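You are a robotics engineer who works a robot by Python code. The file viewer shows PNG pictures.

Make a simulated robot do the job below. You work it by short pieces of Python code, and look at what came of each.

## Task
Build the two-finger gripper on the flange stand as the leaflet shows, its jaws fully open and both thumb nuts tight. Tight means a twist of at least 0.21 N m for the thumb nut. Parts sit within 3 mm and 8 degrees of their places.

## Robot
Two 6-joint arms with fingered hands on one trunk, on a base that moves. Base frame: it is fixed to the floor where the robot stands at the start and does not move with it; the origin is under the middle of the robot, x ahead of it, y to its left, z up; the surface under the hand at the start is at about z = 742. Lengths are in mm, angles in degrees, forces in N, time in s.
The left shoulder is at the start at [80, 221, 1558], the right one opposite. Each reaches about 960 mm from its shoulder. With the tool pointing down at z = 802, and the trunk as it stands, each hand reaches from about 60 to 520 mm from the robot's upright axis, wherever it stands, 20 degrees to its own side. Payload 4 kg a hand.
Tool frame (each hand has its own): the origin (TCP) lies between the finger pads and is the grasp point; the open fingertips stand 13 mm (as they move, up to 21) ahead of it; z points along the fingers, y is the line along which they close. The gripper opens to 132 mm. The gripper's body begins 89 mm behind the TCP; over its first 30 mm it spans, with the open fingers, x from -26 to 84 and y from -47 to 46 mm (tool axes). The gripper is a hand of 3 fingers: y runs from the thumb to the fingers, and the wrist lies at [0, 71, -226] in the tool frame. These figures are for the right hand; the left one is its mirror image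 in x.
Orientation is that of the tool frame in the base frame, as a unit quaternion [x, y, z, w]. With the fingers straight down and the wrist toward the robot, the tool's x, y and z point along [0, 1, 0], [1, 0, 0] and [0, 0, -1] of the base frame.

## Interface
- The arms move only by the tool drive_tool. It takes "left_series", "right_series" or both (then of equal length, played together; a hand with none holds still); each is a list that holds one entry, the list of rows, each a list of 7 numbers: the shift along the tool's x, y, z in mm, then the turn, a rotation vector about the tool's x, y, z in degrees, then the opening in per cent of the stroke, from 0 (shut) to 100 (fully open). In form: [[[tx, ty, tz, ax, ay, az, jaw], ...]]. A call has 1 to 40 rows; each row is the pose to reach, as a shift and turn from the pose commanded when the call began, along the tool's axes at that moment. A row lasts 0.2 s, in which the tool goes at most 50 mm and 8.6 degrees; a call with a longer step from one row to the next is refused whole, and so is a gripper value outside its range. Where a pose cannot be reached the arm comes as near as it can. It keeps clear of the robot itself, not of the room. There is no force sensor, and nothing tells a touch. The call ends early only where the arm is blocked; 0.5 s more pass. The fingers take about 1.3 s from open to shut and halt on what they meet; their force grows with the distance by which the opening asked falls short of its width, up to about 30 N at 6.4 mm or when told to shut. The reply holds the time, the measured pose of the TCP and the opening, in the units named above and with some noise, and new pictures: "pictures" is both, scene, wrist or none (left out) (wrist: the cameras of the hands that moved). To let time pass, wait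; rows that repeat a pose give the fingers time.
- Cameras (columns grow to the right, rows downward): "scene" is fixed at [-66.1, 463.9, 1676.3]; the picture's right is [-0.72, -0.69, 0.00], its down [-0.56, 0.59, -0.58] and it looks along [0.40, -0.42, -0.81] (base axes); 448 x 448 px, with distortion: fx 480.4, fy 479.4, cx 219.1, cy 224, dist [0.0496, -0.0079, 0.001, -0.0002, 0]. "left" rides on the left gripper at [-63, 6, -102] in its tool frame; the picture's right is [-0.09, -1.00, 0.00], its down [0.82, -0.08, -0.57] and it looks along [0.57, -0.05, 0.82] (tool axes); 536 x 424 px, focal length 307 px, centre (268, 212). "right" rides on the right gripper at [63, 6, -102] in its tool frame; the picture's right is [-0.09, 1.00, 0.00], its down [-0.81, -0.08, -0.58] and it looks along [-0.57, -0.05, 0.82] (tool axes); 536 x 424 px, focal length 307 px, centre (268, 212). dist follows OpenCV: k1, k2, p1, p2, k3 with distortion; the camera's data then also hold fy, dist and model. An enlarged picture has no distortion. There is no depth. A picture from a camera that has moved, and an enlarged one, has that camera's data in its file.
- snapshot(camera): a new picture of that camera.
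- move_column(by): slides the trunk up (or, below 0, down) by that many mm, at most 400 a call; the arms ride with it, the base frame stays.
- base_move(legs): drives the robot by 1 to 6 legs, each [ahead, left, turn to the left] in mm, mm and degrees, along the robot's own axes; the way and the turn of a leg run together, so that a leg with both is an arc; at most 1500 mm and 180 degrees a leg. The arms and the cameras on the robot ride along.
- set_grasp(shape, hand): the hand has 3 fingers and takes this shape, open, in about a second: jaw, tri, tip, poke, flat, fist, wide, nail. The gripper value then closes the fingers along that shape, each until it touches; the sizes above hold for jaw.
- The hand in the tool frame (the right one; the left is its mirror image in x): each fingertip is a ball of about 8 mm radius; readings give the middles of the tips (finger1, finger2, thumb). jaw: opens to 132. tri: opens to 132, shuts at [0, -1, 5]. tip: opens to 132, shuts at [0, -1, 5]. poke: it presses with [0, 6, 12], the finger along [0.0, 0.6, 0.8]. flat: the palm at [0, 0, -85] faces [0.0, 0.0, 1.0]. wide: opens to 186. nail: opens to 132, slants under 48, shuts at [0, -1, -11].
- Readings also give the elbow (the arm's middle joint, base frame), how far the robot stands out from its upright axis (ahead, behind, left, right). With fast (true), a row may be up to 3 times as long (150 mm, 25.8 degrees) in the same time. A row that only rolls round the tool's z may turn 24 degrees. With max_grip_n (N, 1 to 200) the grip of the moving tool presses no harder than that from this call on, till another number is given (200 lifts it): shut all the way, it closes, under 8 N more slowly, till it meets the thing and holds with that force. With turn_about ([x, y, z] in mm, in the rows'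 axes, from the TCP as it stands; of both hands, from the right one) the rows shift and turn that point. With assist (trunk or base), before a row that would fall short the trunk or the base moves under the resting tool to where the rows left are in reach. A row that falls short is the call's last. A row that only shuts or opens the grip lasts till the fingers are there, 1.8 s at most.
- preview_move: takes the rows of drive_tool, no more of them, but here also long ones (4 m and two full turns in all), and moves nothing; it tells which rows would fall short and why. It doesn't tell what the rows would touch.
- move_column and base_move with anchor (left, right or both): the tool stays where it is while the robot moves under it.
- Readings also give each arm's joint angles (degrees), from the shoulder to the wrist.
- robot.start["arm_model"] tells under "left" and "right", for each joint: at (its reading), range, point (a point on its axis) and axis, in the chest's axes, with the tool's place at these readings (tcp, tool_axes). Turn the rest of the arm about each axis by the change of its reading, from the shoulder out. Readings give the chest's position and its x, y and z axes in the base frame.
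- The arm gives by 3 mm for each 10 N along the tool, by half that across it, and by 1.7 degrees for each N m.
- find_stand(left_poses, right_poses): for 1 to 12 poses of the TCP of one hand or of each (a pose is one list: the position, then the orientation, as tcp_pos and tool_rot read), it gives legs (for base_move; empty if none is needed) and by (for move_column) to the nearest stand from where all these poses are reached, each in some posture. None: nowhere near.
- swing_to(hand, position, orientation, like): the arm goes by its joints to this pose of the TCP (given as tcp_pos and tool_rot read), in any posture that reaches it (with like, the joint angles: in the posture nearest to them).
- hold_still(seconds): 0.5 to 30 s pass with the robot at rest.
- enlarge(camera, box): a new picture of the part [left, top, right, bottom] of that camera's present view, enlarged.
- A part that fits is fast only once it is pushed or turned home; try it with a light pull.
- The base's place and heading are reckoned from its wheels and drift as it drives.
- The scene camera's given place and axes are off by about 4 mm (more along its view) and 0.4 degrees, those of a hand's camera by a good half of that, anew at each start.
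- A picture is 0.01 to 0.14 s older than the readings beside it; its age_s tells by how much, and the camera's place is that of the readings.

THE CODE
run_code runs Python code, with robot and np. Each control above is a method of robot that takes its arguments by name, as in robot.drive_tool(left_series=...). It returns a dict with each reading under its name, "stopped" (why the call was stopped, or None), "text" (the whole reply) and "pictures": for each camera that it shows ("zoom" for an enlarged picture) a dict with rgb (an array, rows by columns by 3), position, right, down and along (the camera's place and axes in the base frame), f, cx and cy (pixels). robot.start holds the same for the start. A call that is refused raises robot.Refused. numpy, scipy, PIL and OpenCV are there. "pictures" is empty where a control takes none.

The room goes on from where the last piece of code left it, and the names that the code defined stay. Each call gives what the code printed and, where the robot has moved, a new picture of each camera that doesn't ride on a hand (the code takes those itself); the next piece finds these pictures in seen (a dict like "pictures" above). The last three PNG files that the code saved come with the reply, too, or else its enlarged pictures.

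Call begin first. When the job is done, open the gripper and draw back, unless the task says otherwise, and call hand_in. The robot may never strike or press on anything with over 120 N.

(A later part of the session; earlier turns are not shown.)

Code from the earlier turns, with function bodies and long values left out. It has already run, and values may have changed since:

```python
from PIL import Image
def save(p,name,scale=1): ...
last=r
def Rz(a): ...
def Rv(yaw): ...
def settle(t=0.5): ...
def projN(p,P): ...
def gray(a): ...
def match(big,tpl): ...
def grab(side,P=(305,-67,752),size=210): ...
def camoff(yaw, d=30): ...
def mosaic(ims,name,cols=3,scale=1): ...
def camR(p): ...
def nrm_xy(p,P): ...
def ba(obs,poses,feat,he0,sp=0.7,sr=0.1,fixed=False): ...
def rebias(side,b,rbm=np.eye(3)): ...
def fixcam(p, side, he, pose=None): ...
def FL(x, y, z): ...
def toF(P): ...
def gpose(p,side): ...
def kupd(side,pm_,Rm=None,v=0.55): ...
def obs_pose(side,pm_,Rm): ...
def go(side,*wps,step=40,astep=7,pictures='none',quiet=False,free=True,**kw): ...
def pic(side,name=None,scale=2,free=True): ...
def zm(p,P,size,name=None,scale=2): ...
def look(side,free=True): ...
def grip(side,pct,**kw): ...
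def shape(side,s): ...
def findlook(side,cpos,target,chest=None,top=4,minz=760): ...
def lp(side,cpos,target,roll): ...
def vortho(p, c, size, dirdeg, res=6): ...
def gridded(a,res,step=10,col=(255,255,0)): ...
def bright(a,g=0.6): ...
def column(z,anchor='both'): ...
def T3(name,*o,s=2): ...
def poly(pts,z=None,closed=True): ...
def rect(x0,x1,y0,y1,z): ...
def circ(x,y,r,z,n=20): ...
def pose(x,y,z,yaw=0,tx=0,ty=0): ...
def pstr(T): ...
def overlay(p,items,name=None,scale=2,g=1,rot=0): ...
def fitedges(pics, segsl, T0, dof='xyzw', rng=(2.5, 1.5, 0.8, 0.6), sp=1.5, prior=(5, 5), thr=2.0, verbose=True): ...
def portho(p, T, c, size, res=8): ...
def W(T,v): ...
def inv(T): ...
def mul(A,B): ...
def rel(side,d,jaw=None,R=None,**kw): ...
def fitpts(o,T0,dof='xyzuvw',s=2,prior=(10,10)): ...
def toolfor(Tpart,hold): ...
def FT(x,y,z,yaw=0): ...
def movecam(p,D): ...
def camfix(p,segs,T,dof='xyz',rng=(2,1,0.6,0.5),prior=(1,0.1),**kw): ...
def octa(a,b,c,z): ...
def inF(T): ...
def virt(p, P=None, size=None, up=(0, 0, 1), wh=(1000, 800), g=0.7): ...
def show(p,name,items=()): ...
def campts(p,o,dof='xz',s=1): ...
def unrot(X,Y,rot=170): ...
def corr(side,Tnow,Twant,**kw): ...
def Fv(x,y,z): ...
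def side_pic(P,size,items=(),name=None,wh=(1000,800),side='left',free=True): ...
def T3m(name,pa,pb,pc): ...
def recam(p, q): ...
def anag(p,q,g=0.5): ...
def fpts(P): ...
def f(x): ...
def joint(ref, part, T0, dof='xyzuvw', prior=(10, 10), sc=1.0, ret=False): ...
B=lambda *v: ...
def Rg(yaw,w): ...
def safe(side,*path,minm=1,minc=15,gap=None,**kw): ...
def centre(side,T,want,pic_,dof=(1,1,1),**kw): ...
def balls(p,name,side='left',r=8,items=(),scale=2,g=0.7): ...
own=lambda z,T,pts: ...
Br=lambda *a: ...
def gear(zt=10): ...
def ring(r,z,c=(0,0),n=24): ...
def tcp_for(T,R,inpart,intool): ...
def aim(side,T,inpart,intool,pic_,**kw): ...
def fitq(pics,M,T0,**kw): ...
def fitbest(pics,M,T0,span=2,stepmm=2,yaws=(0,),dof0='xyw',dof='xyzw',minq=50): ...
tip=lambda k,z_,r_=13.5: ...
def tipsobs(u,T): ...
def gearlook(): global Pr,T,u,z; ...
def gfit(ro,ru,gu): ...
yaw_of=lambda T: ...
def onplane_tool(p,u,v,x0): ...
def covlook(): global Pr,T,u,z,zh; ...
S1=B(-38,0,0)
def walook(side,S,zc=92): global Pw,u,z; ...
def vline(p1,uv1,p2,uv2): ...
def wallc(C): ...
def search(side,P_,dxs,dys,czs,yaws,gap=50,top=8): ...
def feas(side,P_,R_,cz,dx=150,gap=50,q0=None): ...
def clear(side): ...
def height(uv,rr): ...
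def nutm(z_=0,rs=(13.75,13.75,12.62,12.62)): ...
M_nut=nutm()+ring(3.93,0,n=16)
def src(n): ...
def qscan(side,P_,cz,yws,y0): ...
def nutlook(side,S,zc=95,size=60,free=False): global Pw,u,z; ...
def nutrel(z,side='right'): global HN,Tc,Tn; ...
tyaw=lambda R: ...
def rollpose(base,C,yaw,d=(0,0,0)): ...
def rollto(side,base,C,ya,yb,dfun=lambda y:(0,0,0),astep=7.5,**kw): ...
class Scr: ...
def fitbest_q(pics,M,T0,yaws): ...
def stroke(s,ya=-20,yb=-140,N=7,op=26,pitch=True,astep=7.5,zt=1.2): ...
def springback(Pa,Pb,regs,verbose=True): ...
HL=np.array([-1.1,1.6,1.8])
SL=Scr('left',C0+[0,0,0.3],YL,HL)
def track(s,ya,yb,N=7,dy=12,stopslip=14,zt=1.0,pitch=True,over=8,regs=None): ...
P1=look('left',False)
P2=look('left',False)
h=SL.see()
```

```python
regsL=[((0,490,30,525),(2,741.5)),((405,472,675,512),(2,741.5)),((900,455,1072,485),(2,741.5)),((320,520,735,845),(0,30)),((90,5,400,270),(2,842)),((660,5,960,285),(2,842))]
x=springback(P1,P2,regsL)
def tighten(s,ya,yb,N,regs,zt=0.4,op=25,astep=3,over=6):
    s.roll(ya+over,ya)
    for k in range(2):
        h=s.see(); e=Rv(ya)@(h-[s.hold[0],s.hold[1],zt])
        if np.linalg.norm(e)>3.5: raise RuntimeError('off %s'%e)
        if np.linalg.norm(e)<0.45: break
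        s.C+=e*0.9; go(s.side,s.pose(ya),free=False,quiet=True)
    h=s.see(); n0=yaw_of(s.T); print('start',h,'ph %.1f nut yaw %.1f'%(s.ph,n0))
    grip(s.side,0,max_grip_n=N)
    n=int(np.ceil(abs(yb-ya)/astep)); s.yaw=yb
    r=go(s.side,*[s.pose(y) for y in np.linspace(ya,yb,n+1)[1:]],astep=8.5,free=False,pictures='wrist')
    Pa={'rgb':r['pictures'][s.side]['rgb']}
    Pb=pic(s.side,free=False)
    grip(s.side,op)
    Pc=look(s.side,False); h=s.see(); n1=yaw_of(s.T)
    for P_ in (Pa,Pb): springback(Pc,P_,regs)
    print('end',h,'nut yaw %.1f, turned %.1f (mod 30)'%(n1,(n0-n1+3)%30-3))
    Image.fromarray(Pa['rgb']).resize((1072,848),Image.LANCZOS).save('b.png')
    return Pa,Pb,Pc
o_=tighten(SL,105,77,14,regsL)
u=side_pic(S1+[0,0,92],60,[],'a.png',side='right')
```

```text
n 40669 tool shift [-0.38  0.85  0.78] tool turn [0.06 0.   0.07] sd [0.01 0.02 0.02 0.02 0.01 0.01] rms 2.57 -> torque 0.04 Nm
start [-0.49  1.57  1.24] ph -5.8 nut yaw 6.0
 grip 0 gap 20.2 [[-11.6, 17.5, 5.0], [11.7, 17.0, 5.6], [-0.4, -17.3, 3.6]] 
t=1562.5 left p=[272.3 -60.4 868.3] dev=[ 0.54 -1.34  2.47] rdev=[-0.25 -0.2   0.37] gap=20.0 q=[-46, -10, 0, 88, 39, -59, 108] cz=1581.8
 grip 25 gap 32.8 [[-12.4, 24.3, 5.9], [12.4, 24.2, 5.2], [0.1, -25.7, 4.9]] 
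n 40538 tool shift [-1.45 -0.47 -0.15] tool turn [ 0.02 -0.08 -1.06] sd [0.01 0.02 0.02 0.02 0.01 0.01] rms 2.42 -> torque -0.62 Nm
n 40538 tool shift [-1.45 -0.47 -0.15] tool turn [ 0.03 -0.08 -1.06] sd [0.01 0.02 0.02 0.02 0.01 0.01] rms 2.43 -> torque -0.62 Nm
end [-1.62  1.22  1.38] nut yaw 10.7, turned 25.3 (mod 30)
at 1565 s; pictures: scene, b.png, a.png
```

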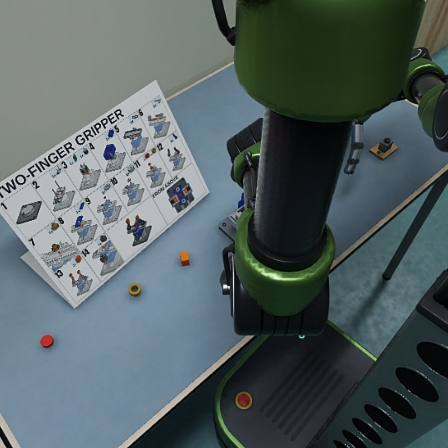

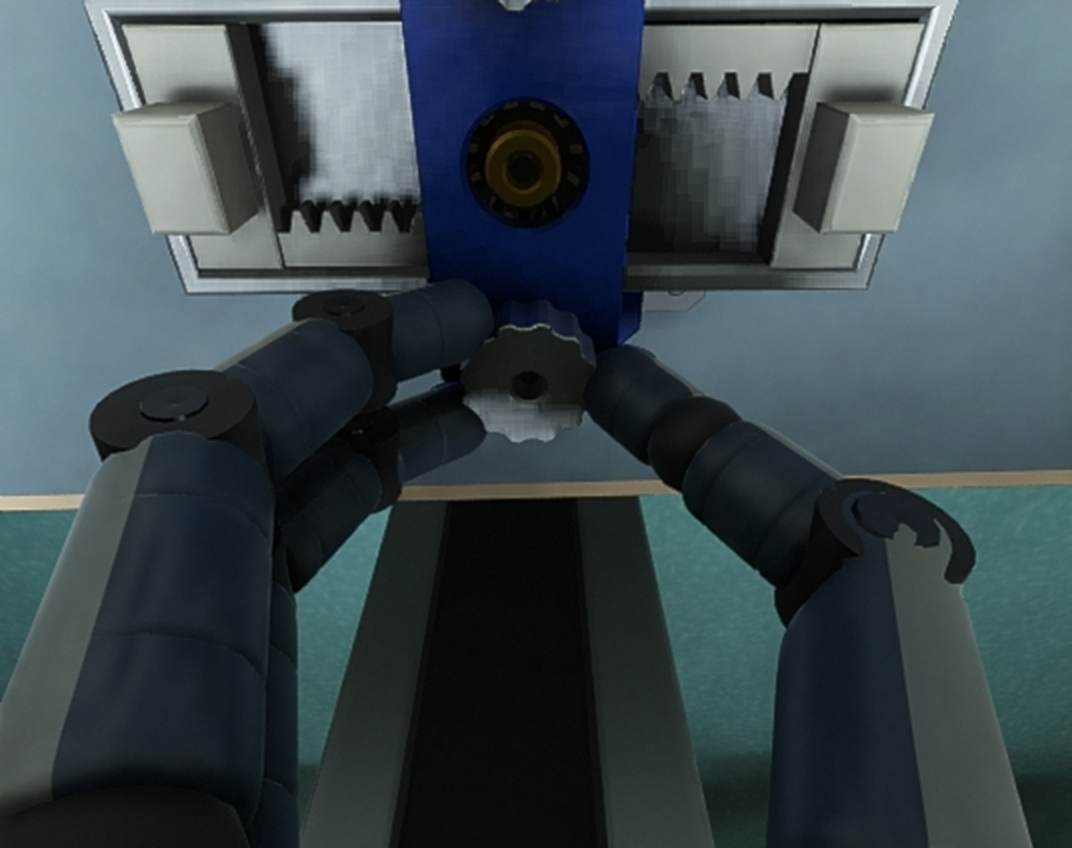

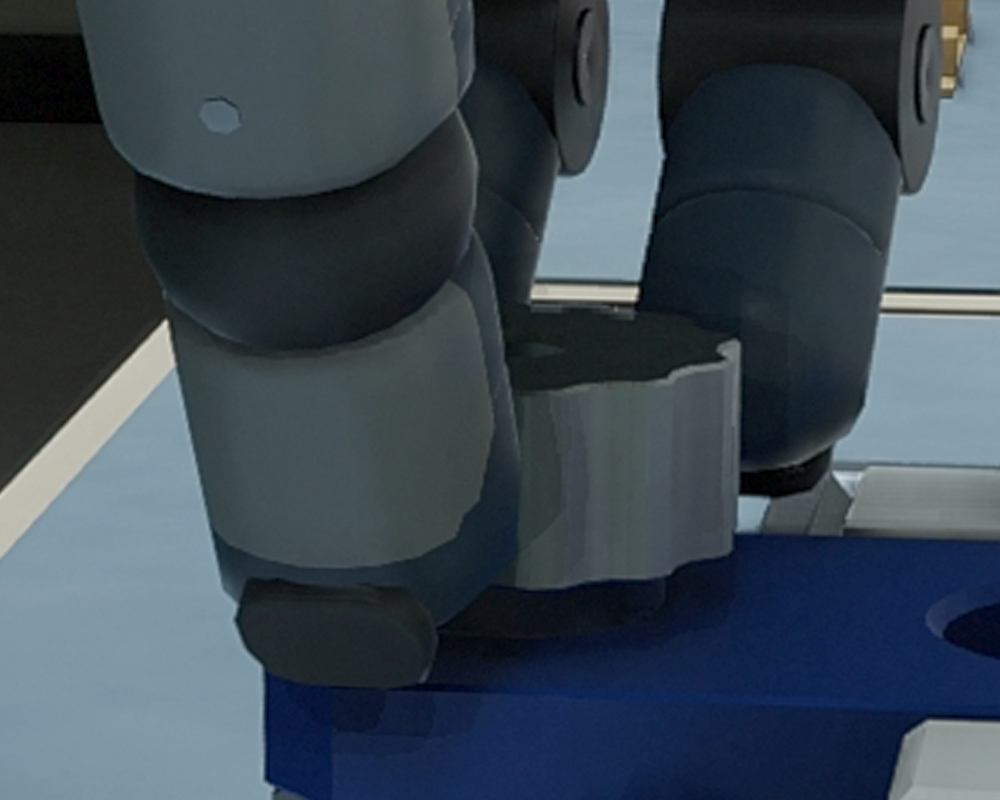

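```python
def control(s,ya,yb,regs,astep=3,over=6):
    s.roll(ya+over,ya)
    grip(s.side,29)
    n=int(np.ceil(abs(yb-ya)/astep)); s.yaw=yb
    r=go(s.side,*[s.pose(y) for y in np.linspace(ya,yb,n+1)[1:]],astep=8.5,free=False,pictures='wrist')
    Pa={'rgb':r['pictures'][s.side]['rgb']}
    grip(s.side,25)
    Pc=look(s.side,False); springback(Pc,Pa,regs); return Pa,Pc
c1=control(SL,105,77,regsL); c2=control(SL,105,77,regsL)
print('vs earlier released'); springback(o_[2],c1[1],regsL); springback(o_[2],c2[1],regsL)
save(o_[2],'c.png',2)
```

```text
grip 29 gap 37.6 [[-12.2, 27.5, 5.8], [11.6, 28.0, 5.3], [0.3, -28.0, 4.0]] 
t=1570.1 left p=[271.7 -59.1 867.4] dev=[-0.06 -0.04  1.57] rdev=[-0.24 -0.09  0.14] gap=37.9 q=[-46, -10, 0, 88, 39, -59, 108] cz=1581.7
 grip 25 gap 30.6 [[-12.1, 23.6, 5.2], [12.1, 23.6, 6.4], [0.5, -25.4, 5.0]] 
n 39972 tool shift [ 0.   -0.26 -0.26] tool turn [-0.01 -0.02 -0.29] sd [0.01 0.01 0.01 0.01 0.01 0.  ] rms 1.60 -> torque -0.17 Nm
 grip 29 gap 37.9 [[-11.6, 26.9, 5.2], [11.4, 27.4, 4.7], [-0.1, -27.7, 4.1]] 
t=1576.2 left p=[271.6 -58.6 868.3] dev=[-0.16  0.46  2.47] rdev=[-0.03 -0.23  0.26] gap=38.1 q=[-46, -11, 0, 88, 39, -59, 108] cz=1583.4
 grip 25 gap 33.6 [[-12.1, 24.3, 4.8], [12.5, 24.3, 4.8], [-0.3, -26.1, 3.4]] 
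n 40797 tool shift [-0.17 -0.21 -0.41] tool turn [ 0.07 -0.03 -0.17] sd [0.   0.01 0.01 0.01 0.01 0.  ] rms 1.59 -> torque -0.10 Nm
vs earlier released
n 40538 tool shift [-0.57  0.34 -0.08] tool turn [ 0.08  0.04 -0.  ] sd [0.01 0.01 0.01 0.01 0.01 0.  ] rms 1.60 -> torque -0.00 Nm
n 40538 tool shift [-0.1   0.74 -0.04] tool turn [-0.2  -0.12 -0.09] sd [0.01 0.01 0.01 0.01 0.01 0.  ] rms 1.93 -> torque -0.05 Nm
at 1578 s; pictures: scene, c.png
```

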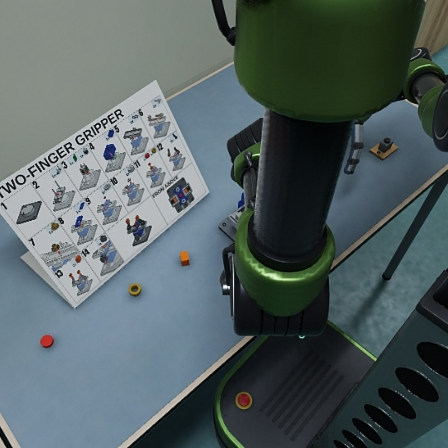

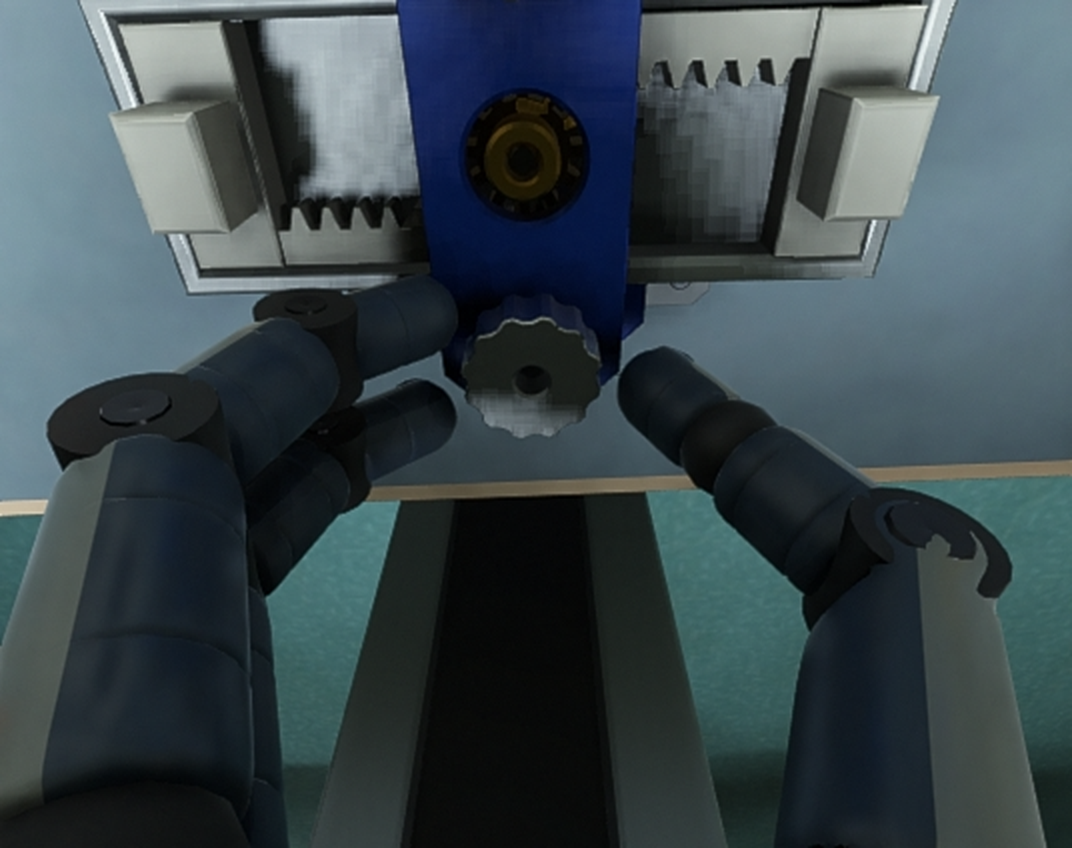

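```python
def tighten(s,ya,yb,N,regs,zt=0.5,op=25,astep=2,over=6,slow=4,dry=False):
    s.roll(ya+over,ya)
    for k in range(2):
        h=s.see(); e=Rv(ya)@(h-[s.hold[0],s.hold[1],zt])
        if np.linalg.norm(e)>3.5: raise RuntimeError('off %s'%e)
        if np.linalg.norm(e)<0.6: break
        s.C+=e*0.8; go(s.side,s.pose(ya),free=False,quiet=True)
    h=s.see(); n0=yaw_of(s.T); print('start',h,'ph %.1f nut yaw %.1f'%(s.ph,n0))
    grip(s.side,29 if dry else 0,max_grip_n=N)
    ys=list(np.arange(ya-astep,yb+slow,-astep))+list(np.arange(yb+slow,yb-0.01,-0.5)); s.yaw=yb
    r=go(s.side,*[s.pose(y) for y in ys],astep=8.5,free=False,pictures='wrist')
    Ps=[{'rgb':r['pictures'][s.side]['rgb']}]; ts=[last['time']]
    for k in range(2): settle(0.5); Ps.append(pic(s.side,free=False)); ts.append(last['time'])
    grip(s.side,op)
    Pc=look(s.side,False); h=s.see(); n1=yaw_of(s.T)
    for t_,P_ in zip(ts,Ps): x=springback(Pc,P_,regs,verbose=False); print('  t',t_,'shift',x[:3],'turn',x[3:])
    print('end',h,'nut yaw %.1f, turned %.1f (mod 30) of %.0f'%(n1,(n0-n1+2)%30-2,ya-yb))
    Image.fromarray(Ps[0]['rgb']).resize((1072,848),Image.LANCZOS).save('b.png')
    return Ps,Pc
o_=tighten(SL,99,77,14,regsL,dry=True)
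o_=tighten(SL,99,77,14,regsL)
u=side_pic(S1+[0,0,92],60,[],'a.png',side='right')
```

```text
start [-0.62  1.98  0.65] ph 13.7 nut yaw 10.4
 grip 29 gap 39.7 [[-12.1, 27.9, 4.8], [12.2, 27.1, 5.3], [0.3, -27.7, 3.7]] 
t=1584.4 left p=[271.2 -59.7 867.7] dev=[-0.56 -0.64  1.87] rdev=[0.   0.   0.37] gap=39.7 q=[-46, -10, 0, 88, 39, -59, 108] cz=1583.4
 grip 25 gap 33.0 [[-12.0, 23.7, 4.6], [11.7, 23.6, 5.0], [0.2, -23.8, 3.6]] 
  t 1584.4 shift [ 0.82 -0.21  0.44] turn [ 0.   -0.01 -0.18]
  t 1584.9 shift [0.22 0.07 0.02] turn [-0.01  0.    0.02]
  t 1585.4 shift [0.01 0.01 0.  ] turn [ 0. -0.  0.]
end [-1.29  1.07  1.36] nut yaw 10.7, turned -0.2 (mod 30) of 22
start [-1.29  1.74  0.48] ph 13.4 nut yaw 10.8
 grip 0 gap 19.0 [[-11.6, 18.1, 5.3], [11.9, 16.5, 5.2], [0.1, -18.1, 3.8]] 
t=1595.8 left p=[272.  -59.1 864.7] dev=[ 0.73  0.07 -0.86] rdev=[-0.11  0.01  0.48] gap=18.9 q=[-46, -10, 0, 87, 39, -58, 108] cz=1581.1
 grip 25 gap 31.8 [[-12.3, 24.6, 6.7], [11.6, 24.1, 6.4], [-0.6, -25.5, 4.4]] 
  t 1595.8 shift [-0.12 -0.39 -0.21] turn [ 0.01 -0.01 -0.46]
  t 1596.3 shift [-0.08 -0.36 -0.19] turn [-0.03 -0.02 -0.19]
  t 1596.8 shift [-0.07 -0.36 -0.18] turn [-0.03 -0.02 -0.19]
end [-1.91  1.37 -0.15] nut yaw 28.0, turned 12.7 (mod 30) of 22
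at 1600 s; pictures: scene, b.png, a.png
```

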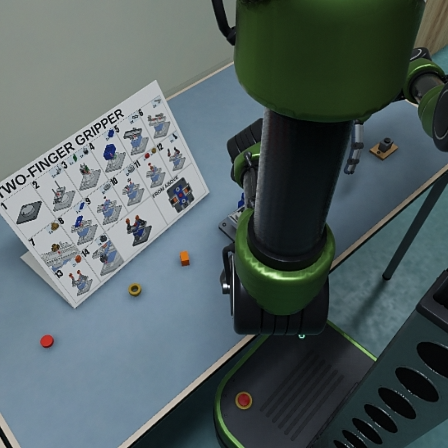

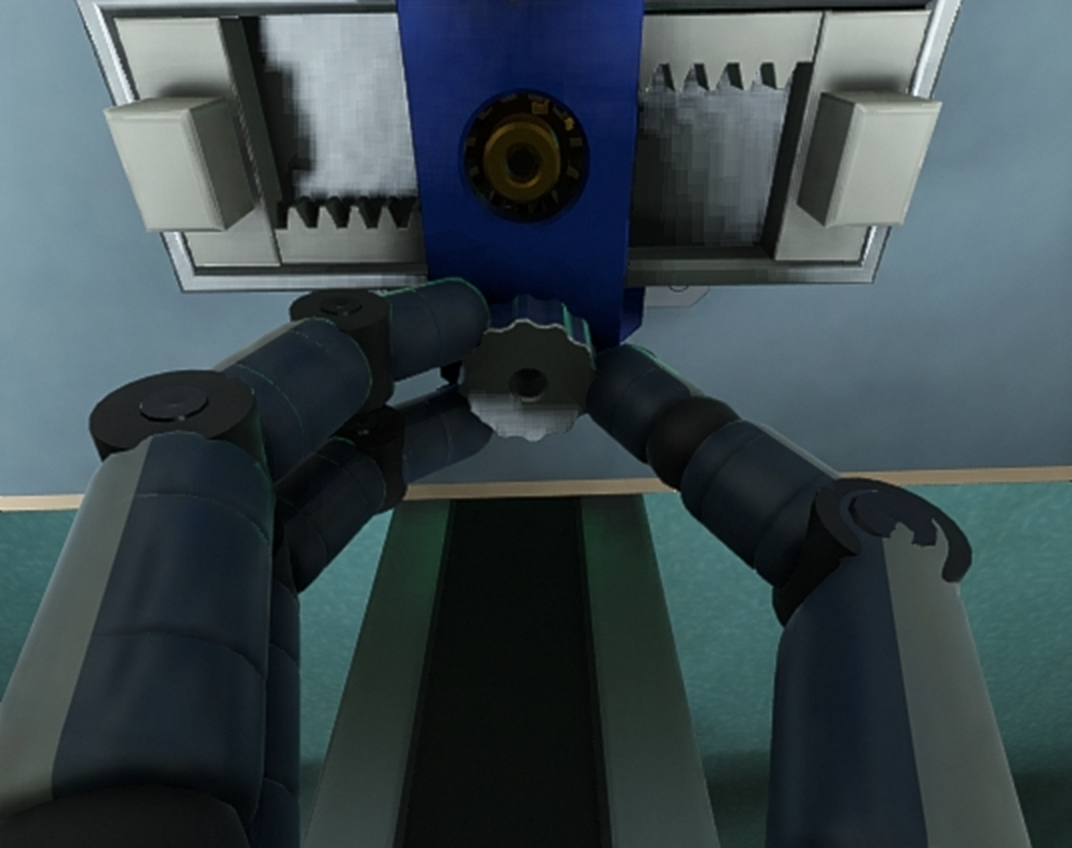

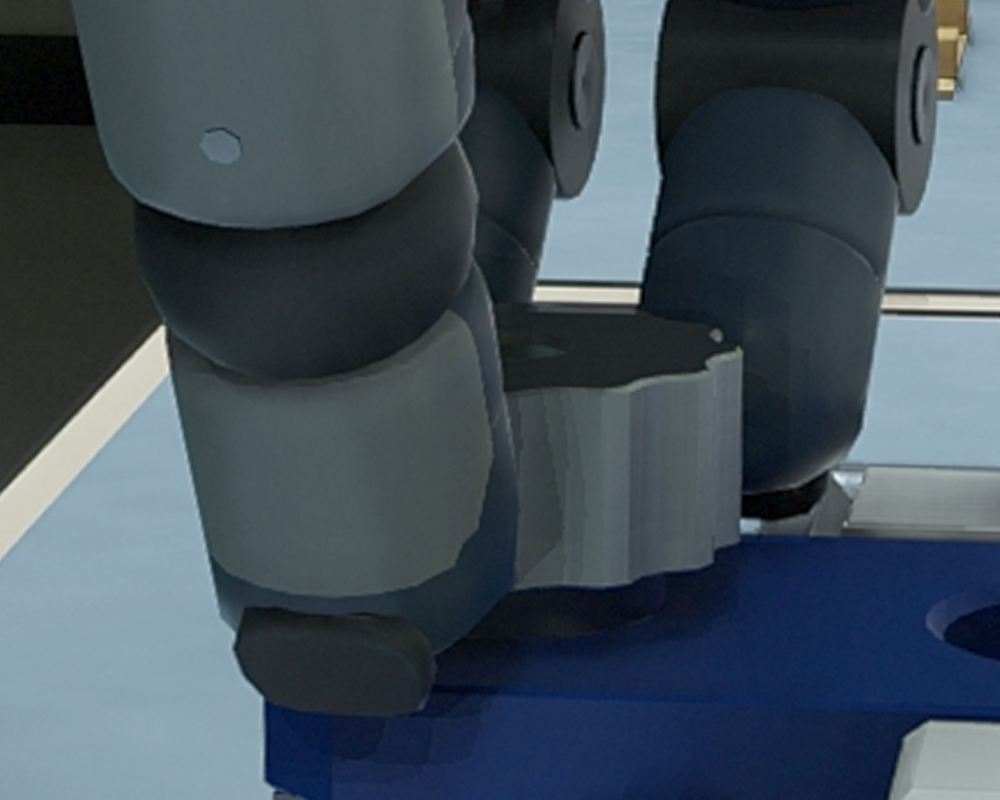

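```python
o_=tighten(SL,103,77,22,regsL,zt=0.8)
u=side_pic(S1+[0,0,92],60,[],'a.png',side='right')
```

```text
start [-0.33  1.59  0.94] ph 0.3 nut yaw 27.7
 grip 0 gap 19.1 [[-11.4, 16.2, 5.3], [12.3, 16.5, 5.5], [-0.7, -18.2, 2.8]] 
t=1609.2 left p=[273.3 -59.8 866.6] dev=[ 0.87 -1.11  1.71] rdev=[ 0.1  -0.13  0.83] gap=19.1 q=[-46, -10, 0, 87, 39, -58, 108] cz=1582.4
 grip 25 gap 33.1 [[-11.8, 24.2, 5.6], [12.2, 24.5, 5.5], [-0.2, -25.5, 4.0]] 
  t 1609.2 shift [-0.18 -0.64  0.7 ] turn [-0.19  0.09 -0.63]
  t 1609.7 shift [-0.19 -0.74  0.79] turn [-0.13  0.07 -0.25]
  t 1610.2 shift [-0.18 -0.75  0.8 ] turn [-0.14  0.04 -0.24]
end [-0.15  0.48  1.29] nut yaw 7.5, turned 20.2 (mod 30) of 26
at 1613 s; pictures: scene, b.png, a.png
```

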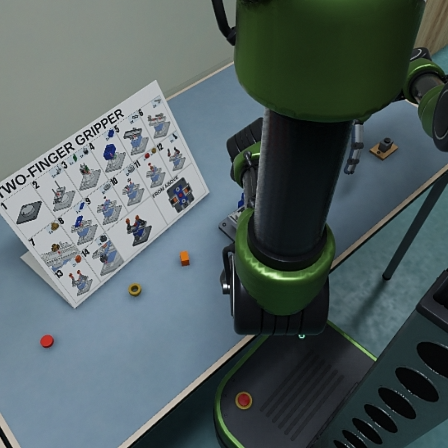

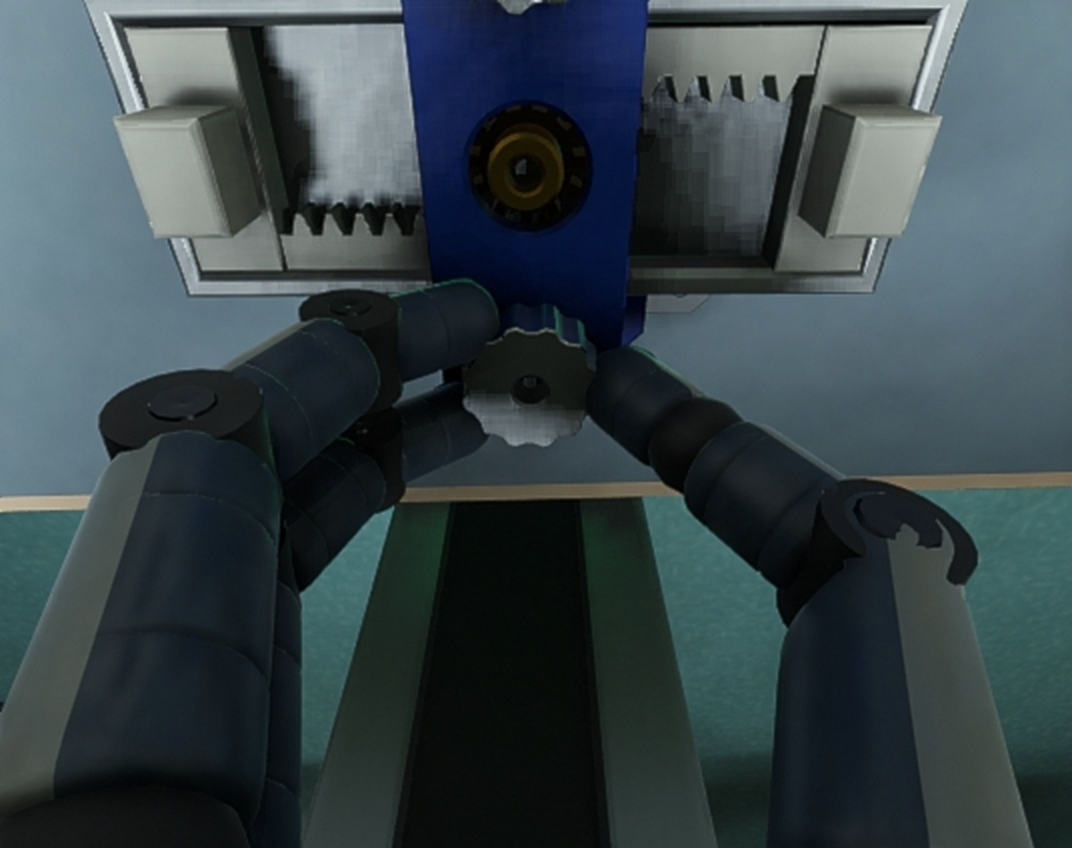

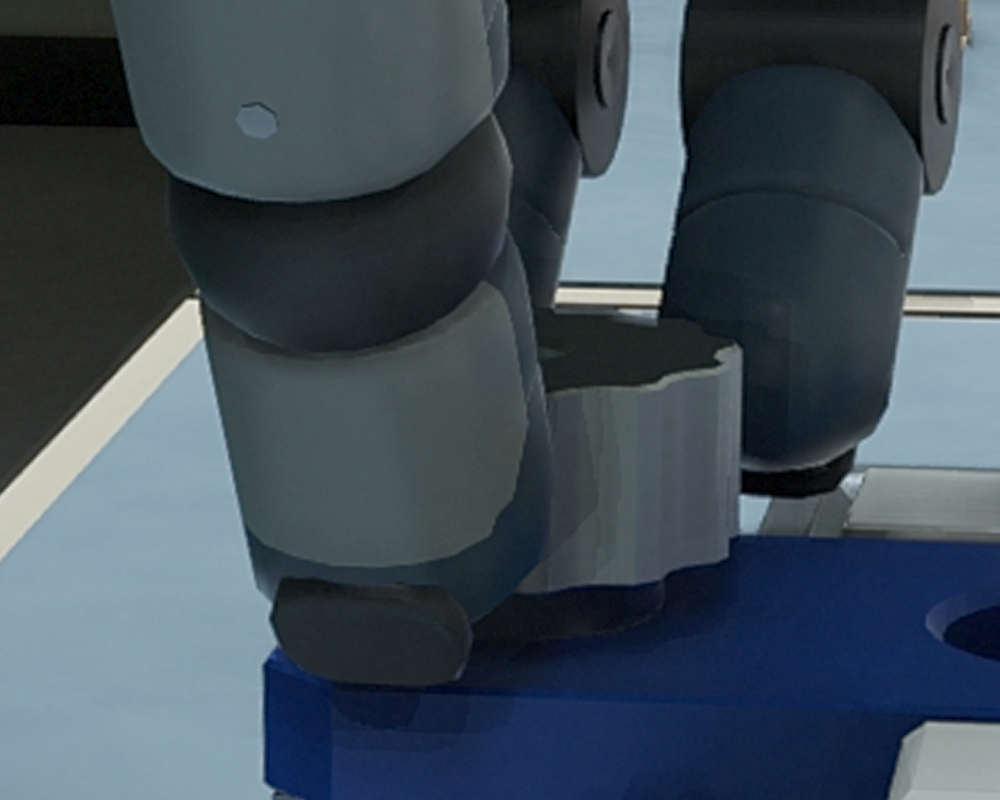

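```python
o_=tighten(SL,103,77,200,regsL,zt=0.8)
u=side_pic(S1+[0,0,92],60,[],'a.png',side='right')
```

```text
start [-1.99  1.76  0.78] ph -8.7 nut yaw 7.1
 grip 0 gap 18.6 [[-11.4, 17.6, 5.2], [12.0, 15.5, 4.5], [-0.3, -17.1, 4.5]] 
t=1623.1 left p=[272.5 -61.2 866.7] dev=[ 1.26 -0.72  0.99] rdev=[ 0.23 -0.03  0.71] gap=18.6 q=[-46, -10, 0, 87, 38, -58, 109] cz=1583.2
 grip 25 gap 34.1 [[-11.9, 25.3, 5.7], [11.7, 23.8, 5.2], [-0.4, -26.0, 3.7]] 
  t 1623.1 shift [-0.08 -0.43  0.61] turn [ 0.23  0.17 -0.74]
  t 1623.6 shift [ 0.22 -0.38  0.62] turn [-0.1   0.02 -0.22]
  t 1624.1 shift [ 0.26 -0.35  0.63] turn [-0.07  0.01 -0.2 ]
end [-2.    1.72  1.53] nut yaw 17.4, turned 19.7 (mod 30) of 26
at 1627 s; pictures: scene, b.png, a.png
```

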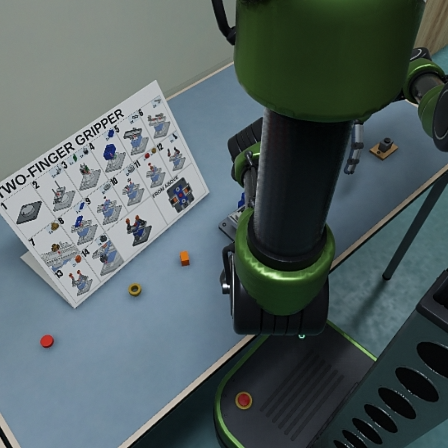

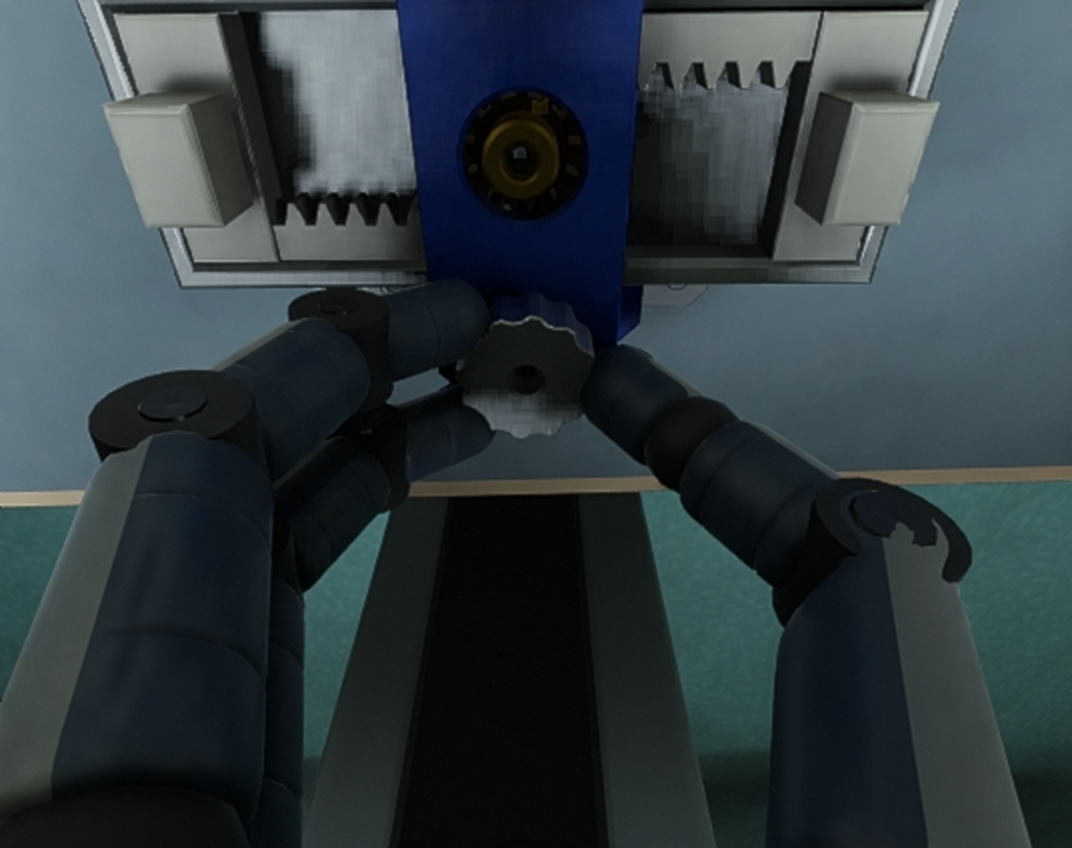

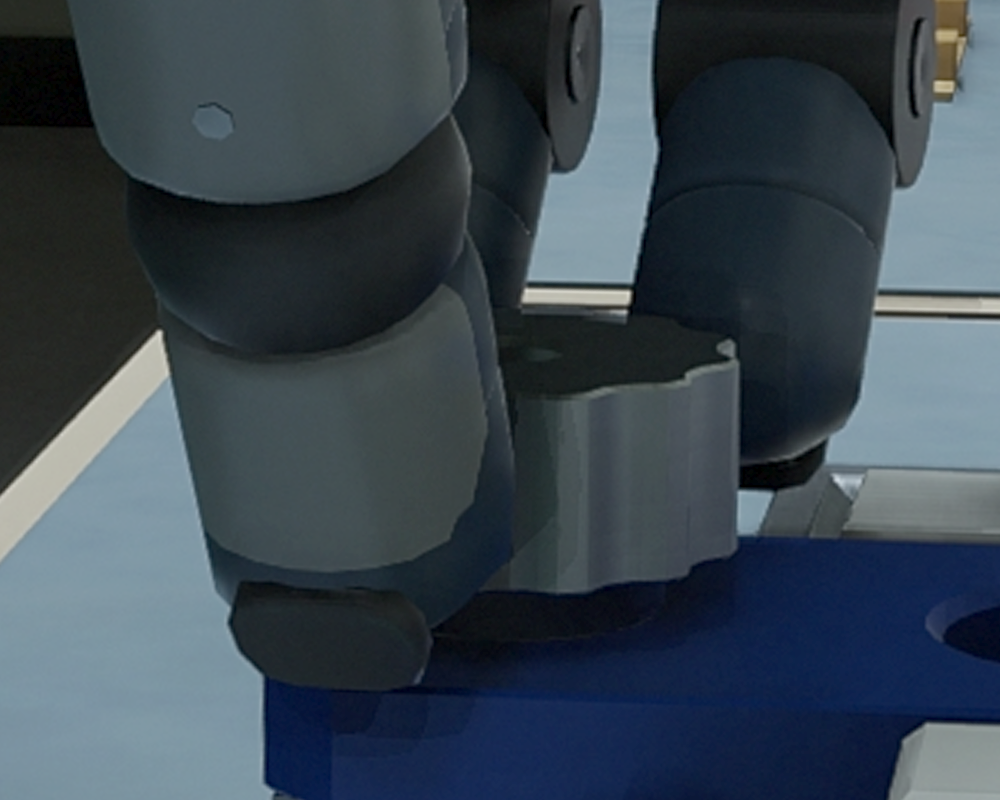

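```python
o_=tighten(SL,103,77,200,regsL,zt=0.6)
u=side_pic(S1+[0,0,92],60,[],'a.png',side='right')
```

```text
start [-0.67  1.7   0.51] ph 11.2 nut yaw 17.1
 grip 0 gap 20.6 [[-11.8, 16.8, 4.6], [12.1, 16.8, 5.7], [0.6, -17.7, 2.7]] 
t=1635.6 left p=[271.  -59.  866.3] dev=[-0.42  0.58  0.82] rdev=[-0.11  0.01  0.94] gap=20.7 q=[-46, -10, 0, 87, 39, -58, 109] cz=1583.2
 grip 25 gap 32.3 [[-12.3, 23.5, 4.9], [11.3, 23.8, 5.0], [0.8, -24.6, 4.2]] 
  t 1635.6 shift [ 0.06 -0.82  0.45] turn [-0.32 -0.19 -0.66]
  t 1636.1 shift [ 0.11 -0.81  0.46] turn [-0.15 -0.02 -0.39]
  t 1636.7 shift [ 0.12 -0.8   0.46] turn [-0.14 -0.01 -0.39]
end [-2.29  1.08  0.71] nut yaw 5.2, turned 11.9 (mod 30) of 26
at 1639 s; pictures: scene, b.png, a.png
```

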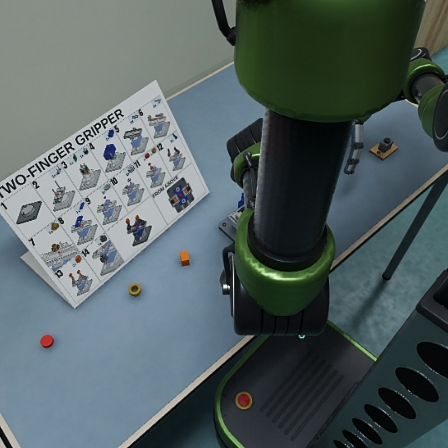

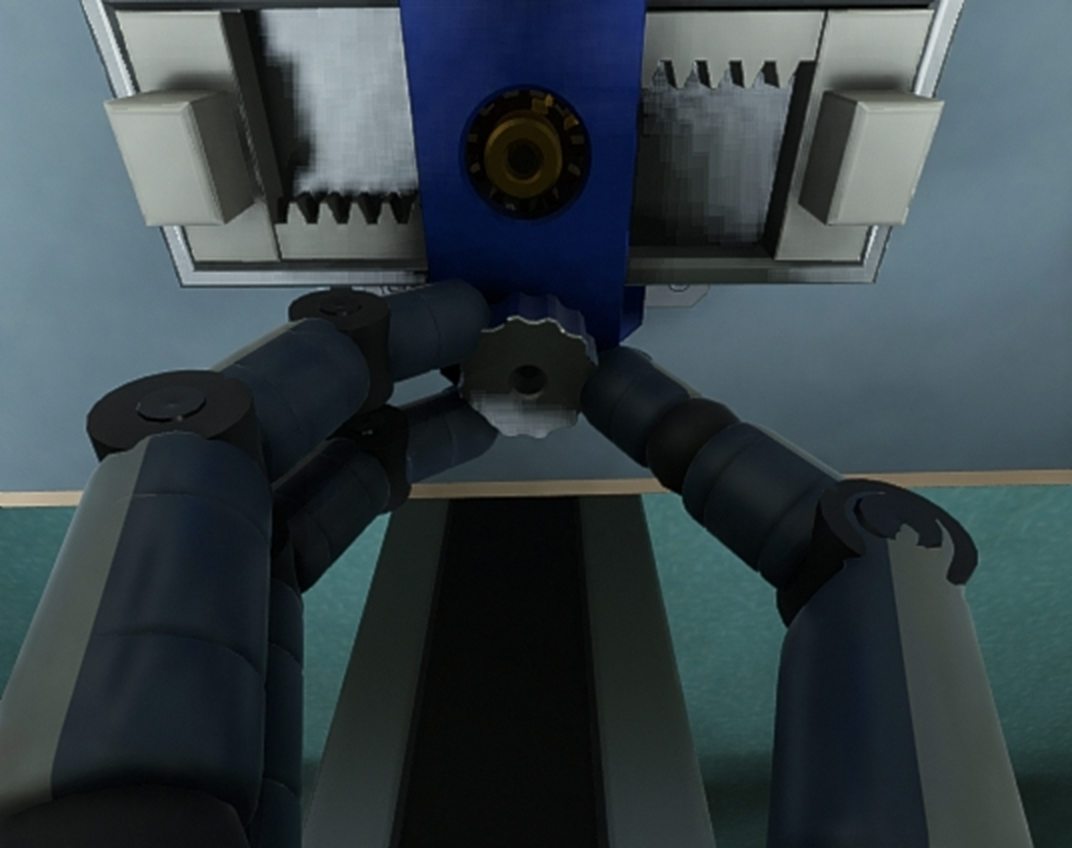

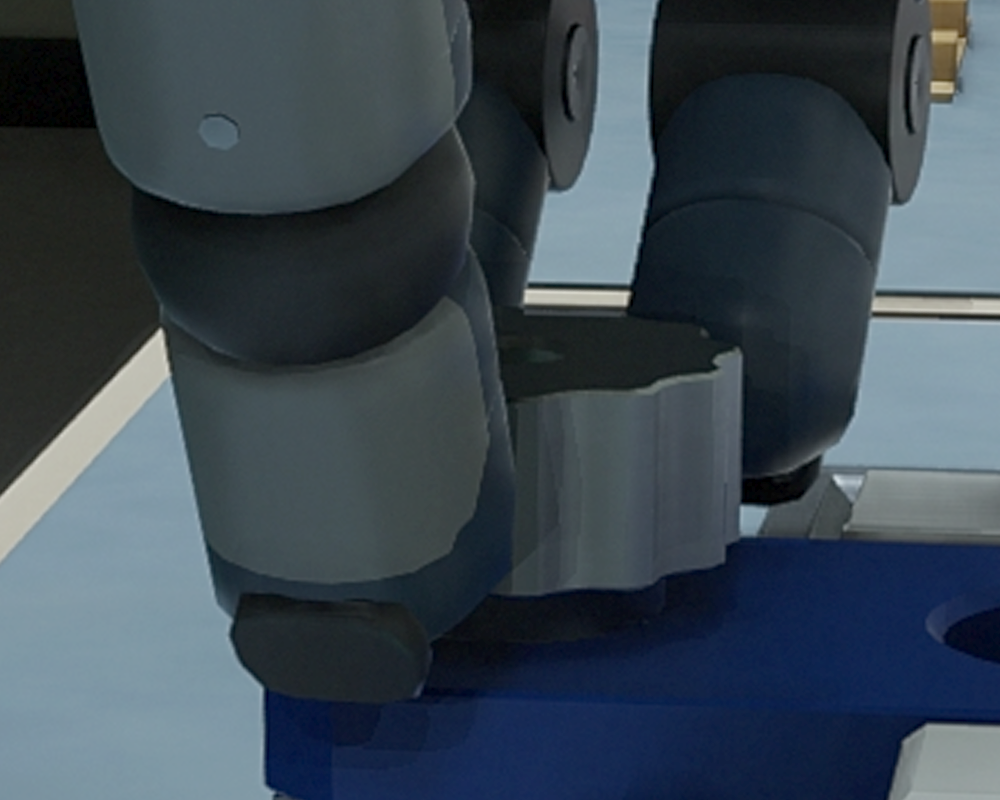

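```python
o_=tighten(SL,103,77,200,regsL,zt=0.6)
u=side_pic(B(0,0,45),170,[],'a.png',side='right')
```

```text
start [-1.29  1.39  0.85] ph -6.6 nut yaw 5.0
 grip 0 gap 19.3 [[-12.0, 16.5, 4.9], [11.3, 15.3, 5.2], [-0.2, -17.1, 3.1]] 
t=1648.4 left p=[270.8 -60.2 866.2] dev=[-0.77 -0.91  1.14] rdev=[0.01 0.11 0.71] gap=19.3 q=[-46, -10, 0, 87, 39, -59, 108] cz=1583.2
 grip 25 gap 32.7 [[-11.9, 23.9, 5.4], [12.3, 23.6, 5.6], [0.0, -25.9, 3.5]] 
  t 1648.4 shift [-0.24 -0.84  0.14] turn [-0.62  0.19 -0.77]
  t 1648.9 shift [-0.24 -0.83  0.1 ] turn [-0.39  0.4  -0.5 ]
  t 1649.4 shift [-0.25 -0.84  0.09] turn [-0.28  0.08 -0.49]
end [-1.31  1.    0.64] nut yaw 14.3, turned 20.7 (mod 30) of 26
at 1652 s; pictures: scene, b.png, a.png
```

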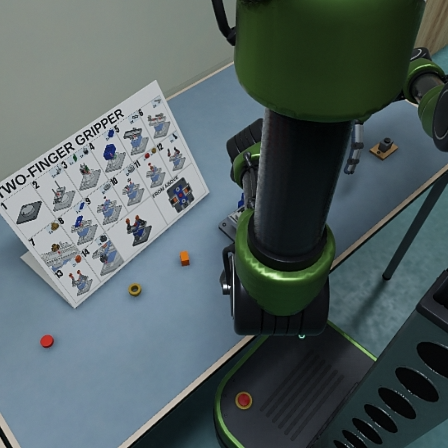

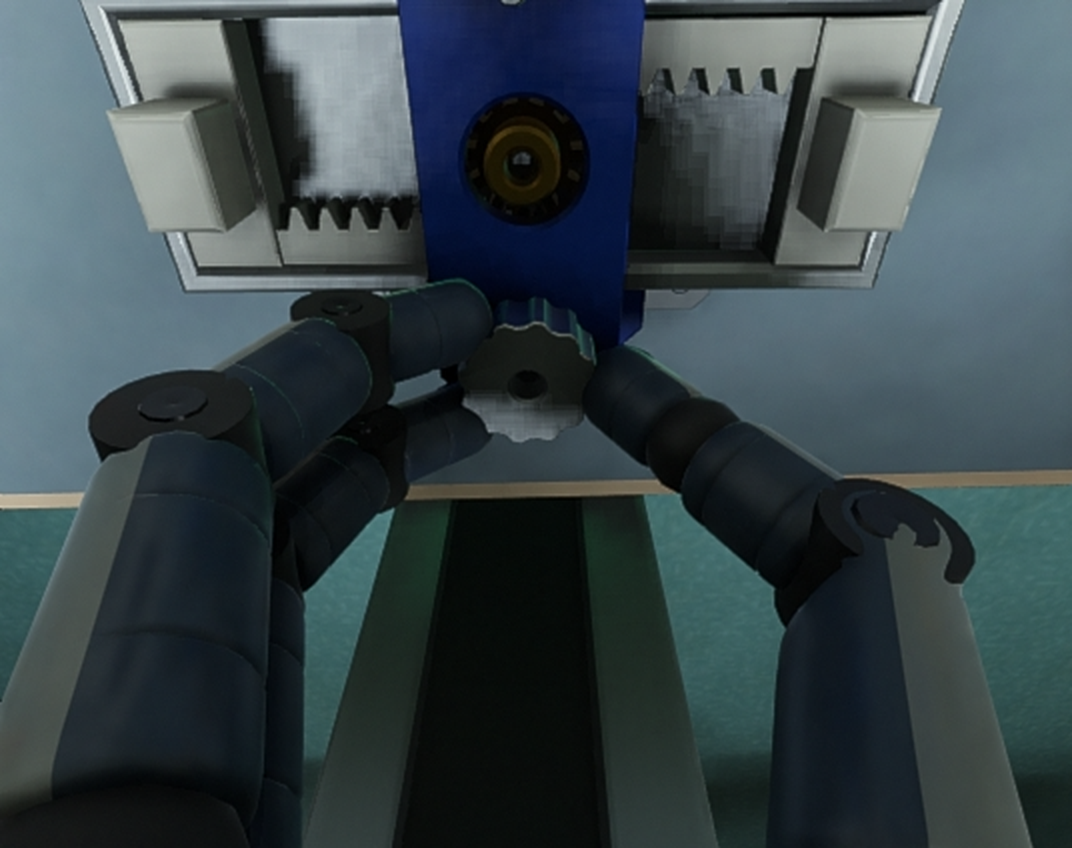

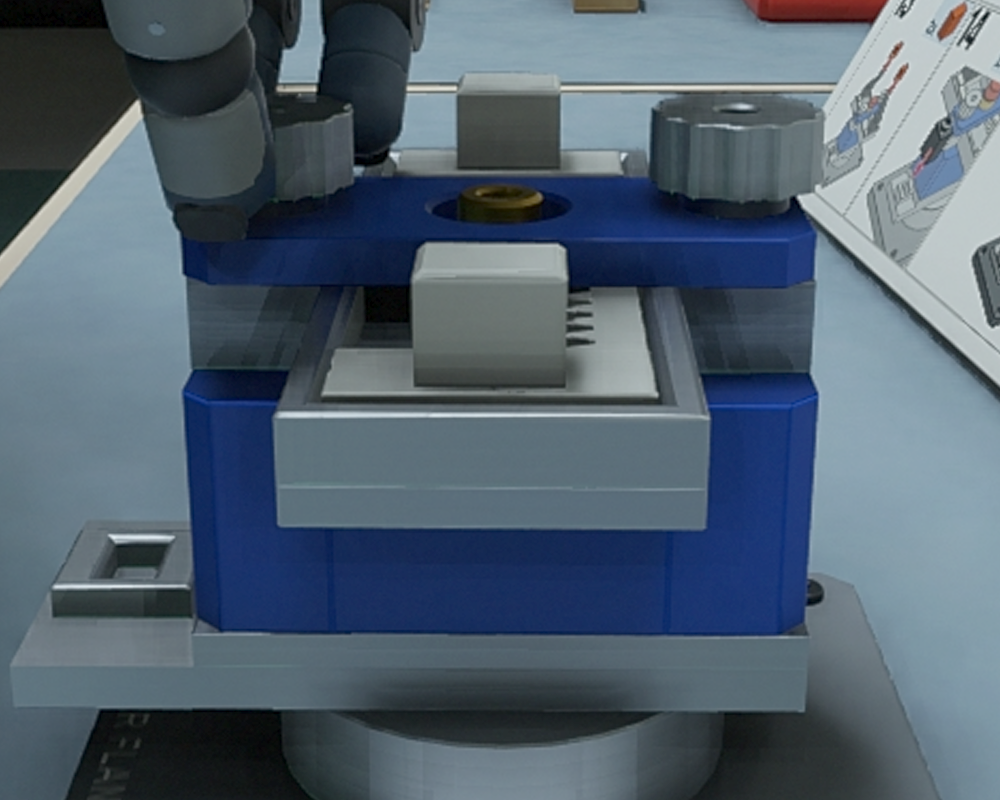

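```python
rel('left',(0,0,35),step=10,free=False,quiet=True); grip('left',28)
Sf=Scr('left',SL.C+(B(38,0,0)-B(-38,0,0))+[0,-2,0],[77,103],HL); Sf.cor[:]=SL.cor[3:5]; Sf.yaw=77
safe('left',Sf.pose(77,35),Sf.pose(77,18),step=15,gap=38)
P=look('left',False); zz=zm(P,W(P['tool'],(0,0,18)),70); T=fitbest_q([zz],M_nut,pose(*W(P['tool'],HL+[0,0,17]),0),range(0,30,5)); h=W(inv(P['tool']),T[0]); print(h)
overlay(zz,[(M_nut,T)],'a.png',g=0.7)
Sf.C+=Rv(77)@(h-[HL[0],HL[1],19.5])
```

```text
grip 28 gap 36.2 [[-11.8, 26.5, 4.8], [12.1, 25.6, 5.3], [0.0, -27.0, 3.3]] 
t=1656.0 left p=[347.9 -66.  884.1] dev=[0.66 1.42 1.04] rdev=[-0.13 -0.1   0.14] gap=36.3 q=[-38, -2, 0, 82, 40, -66, 103] cz=1583.2
[-1.    0.39 18.77]
at 1656 s; pictures: scene, a.png
```

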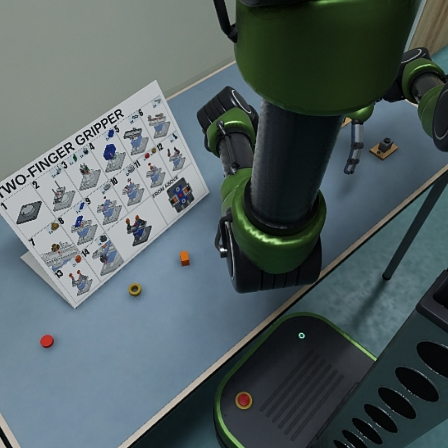

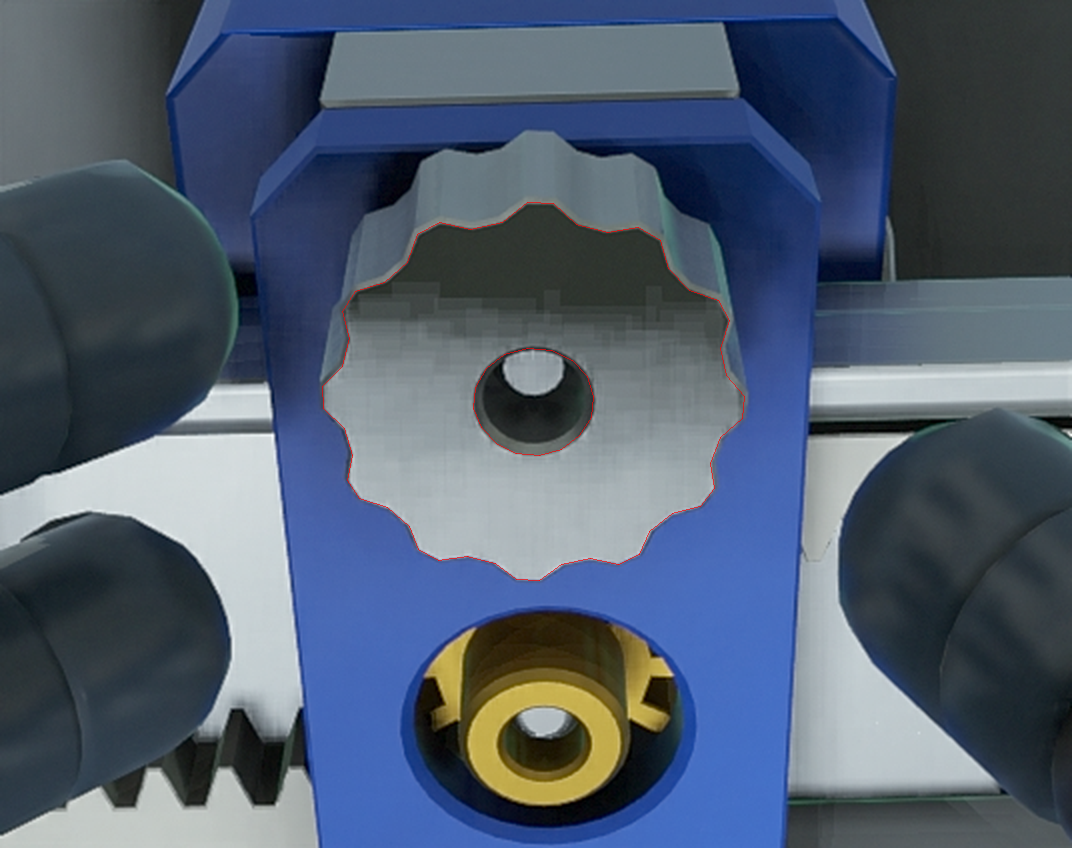

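```python
go('left',Sf.pose(77),step=4,free=False)
print(Sf.see(),Sf.ph); P=look('left',False); save(P,'a.png',2)
Sf.roll(109,103); h1=Sf.see(); Sf.roll(77); h2=Sf.see(); print(h1,h2)
Sf.cor[0]+=(Rv(77)@(h2-HL))*[.9,.9,0]; Sf.cor[1]+=(Rv(103)@(h1-HL))*[.9,.9,0]
```

```text
t=1657.8 left p=[345.5 -67.3 866.8] dev=[-1.36  1.28  1.01] rdev=[-0.23  0.03  0.26] gap=36.3 q=[-38, -1, 0, 78, 40, -64, 101] cz=1583.2
[-1.44  2.15  1.95] 11.485142343456744
[-1.06  2.76  1.86] [-1.01  1.95  1.85]
at 1663 s; pictures: scene, a.png
```

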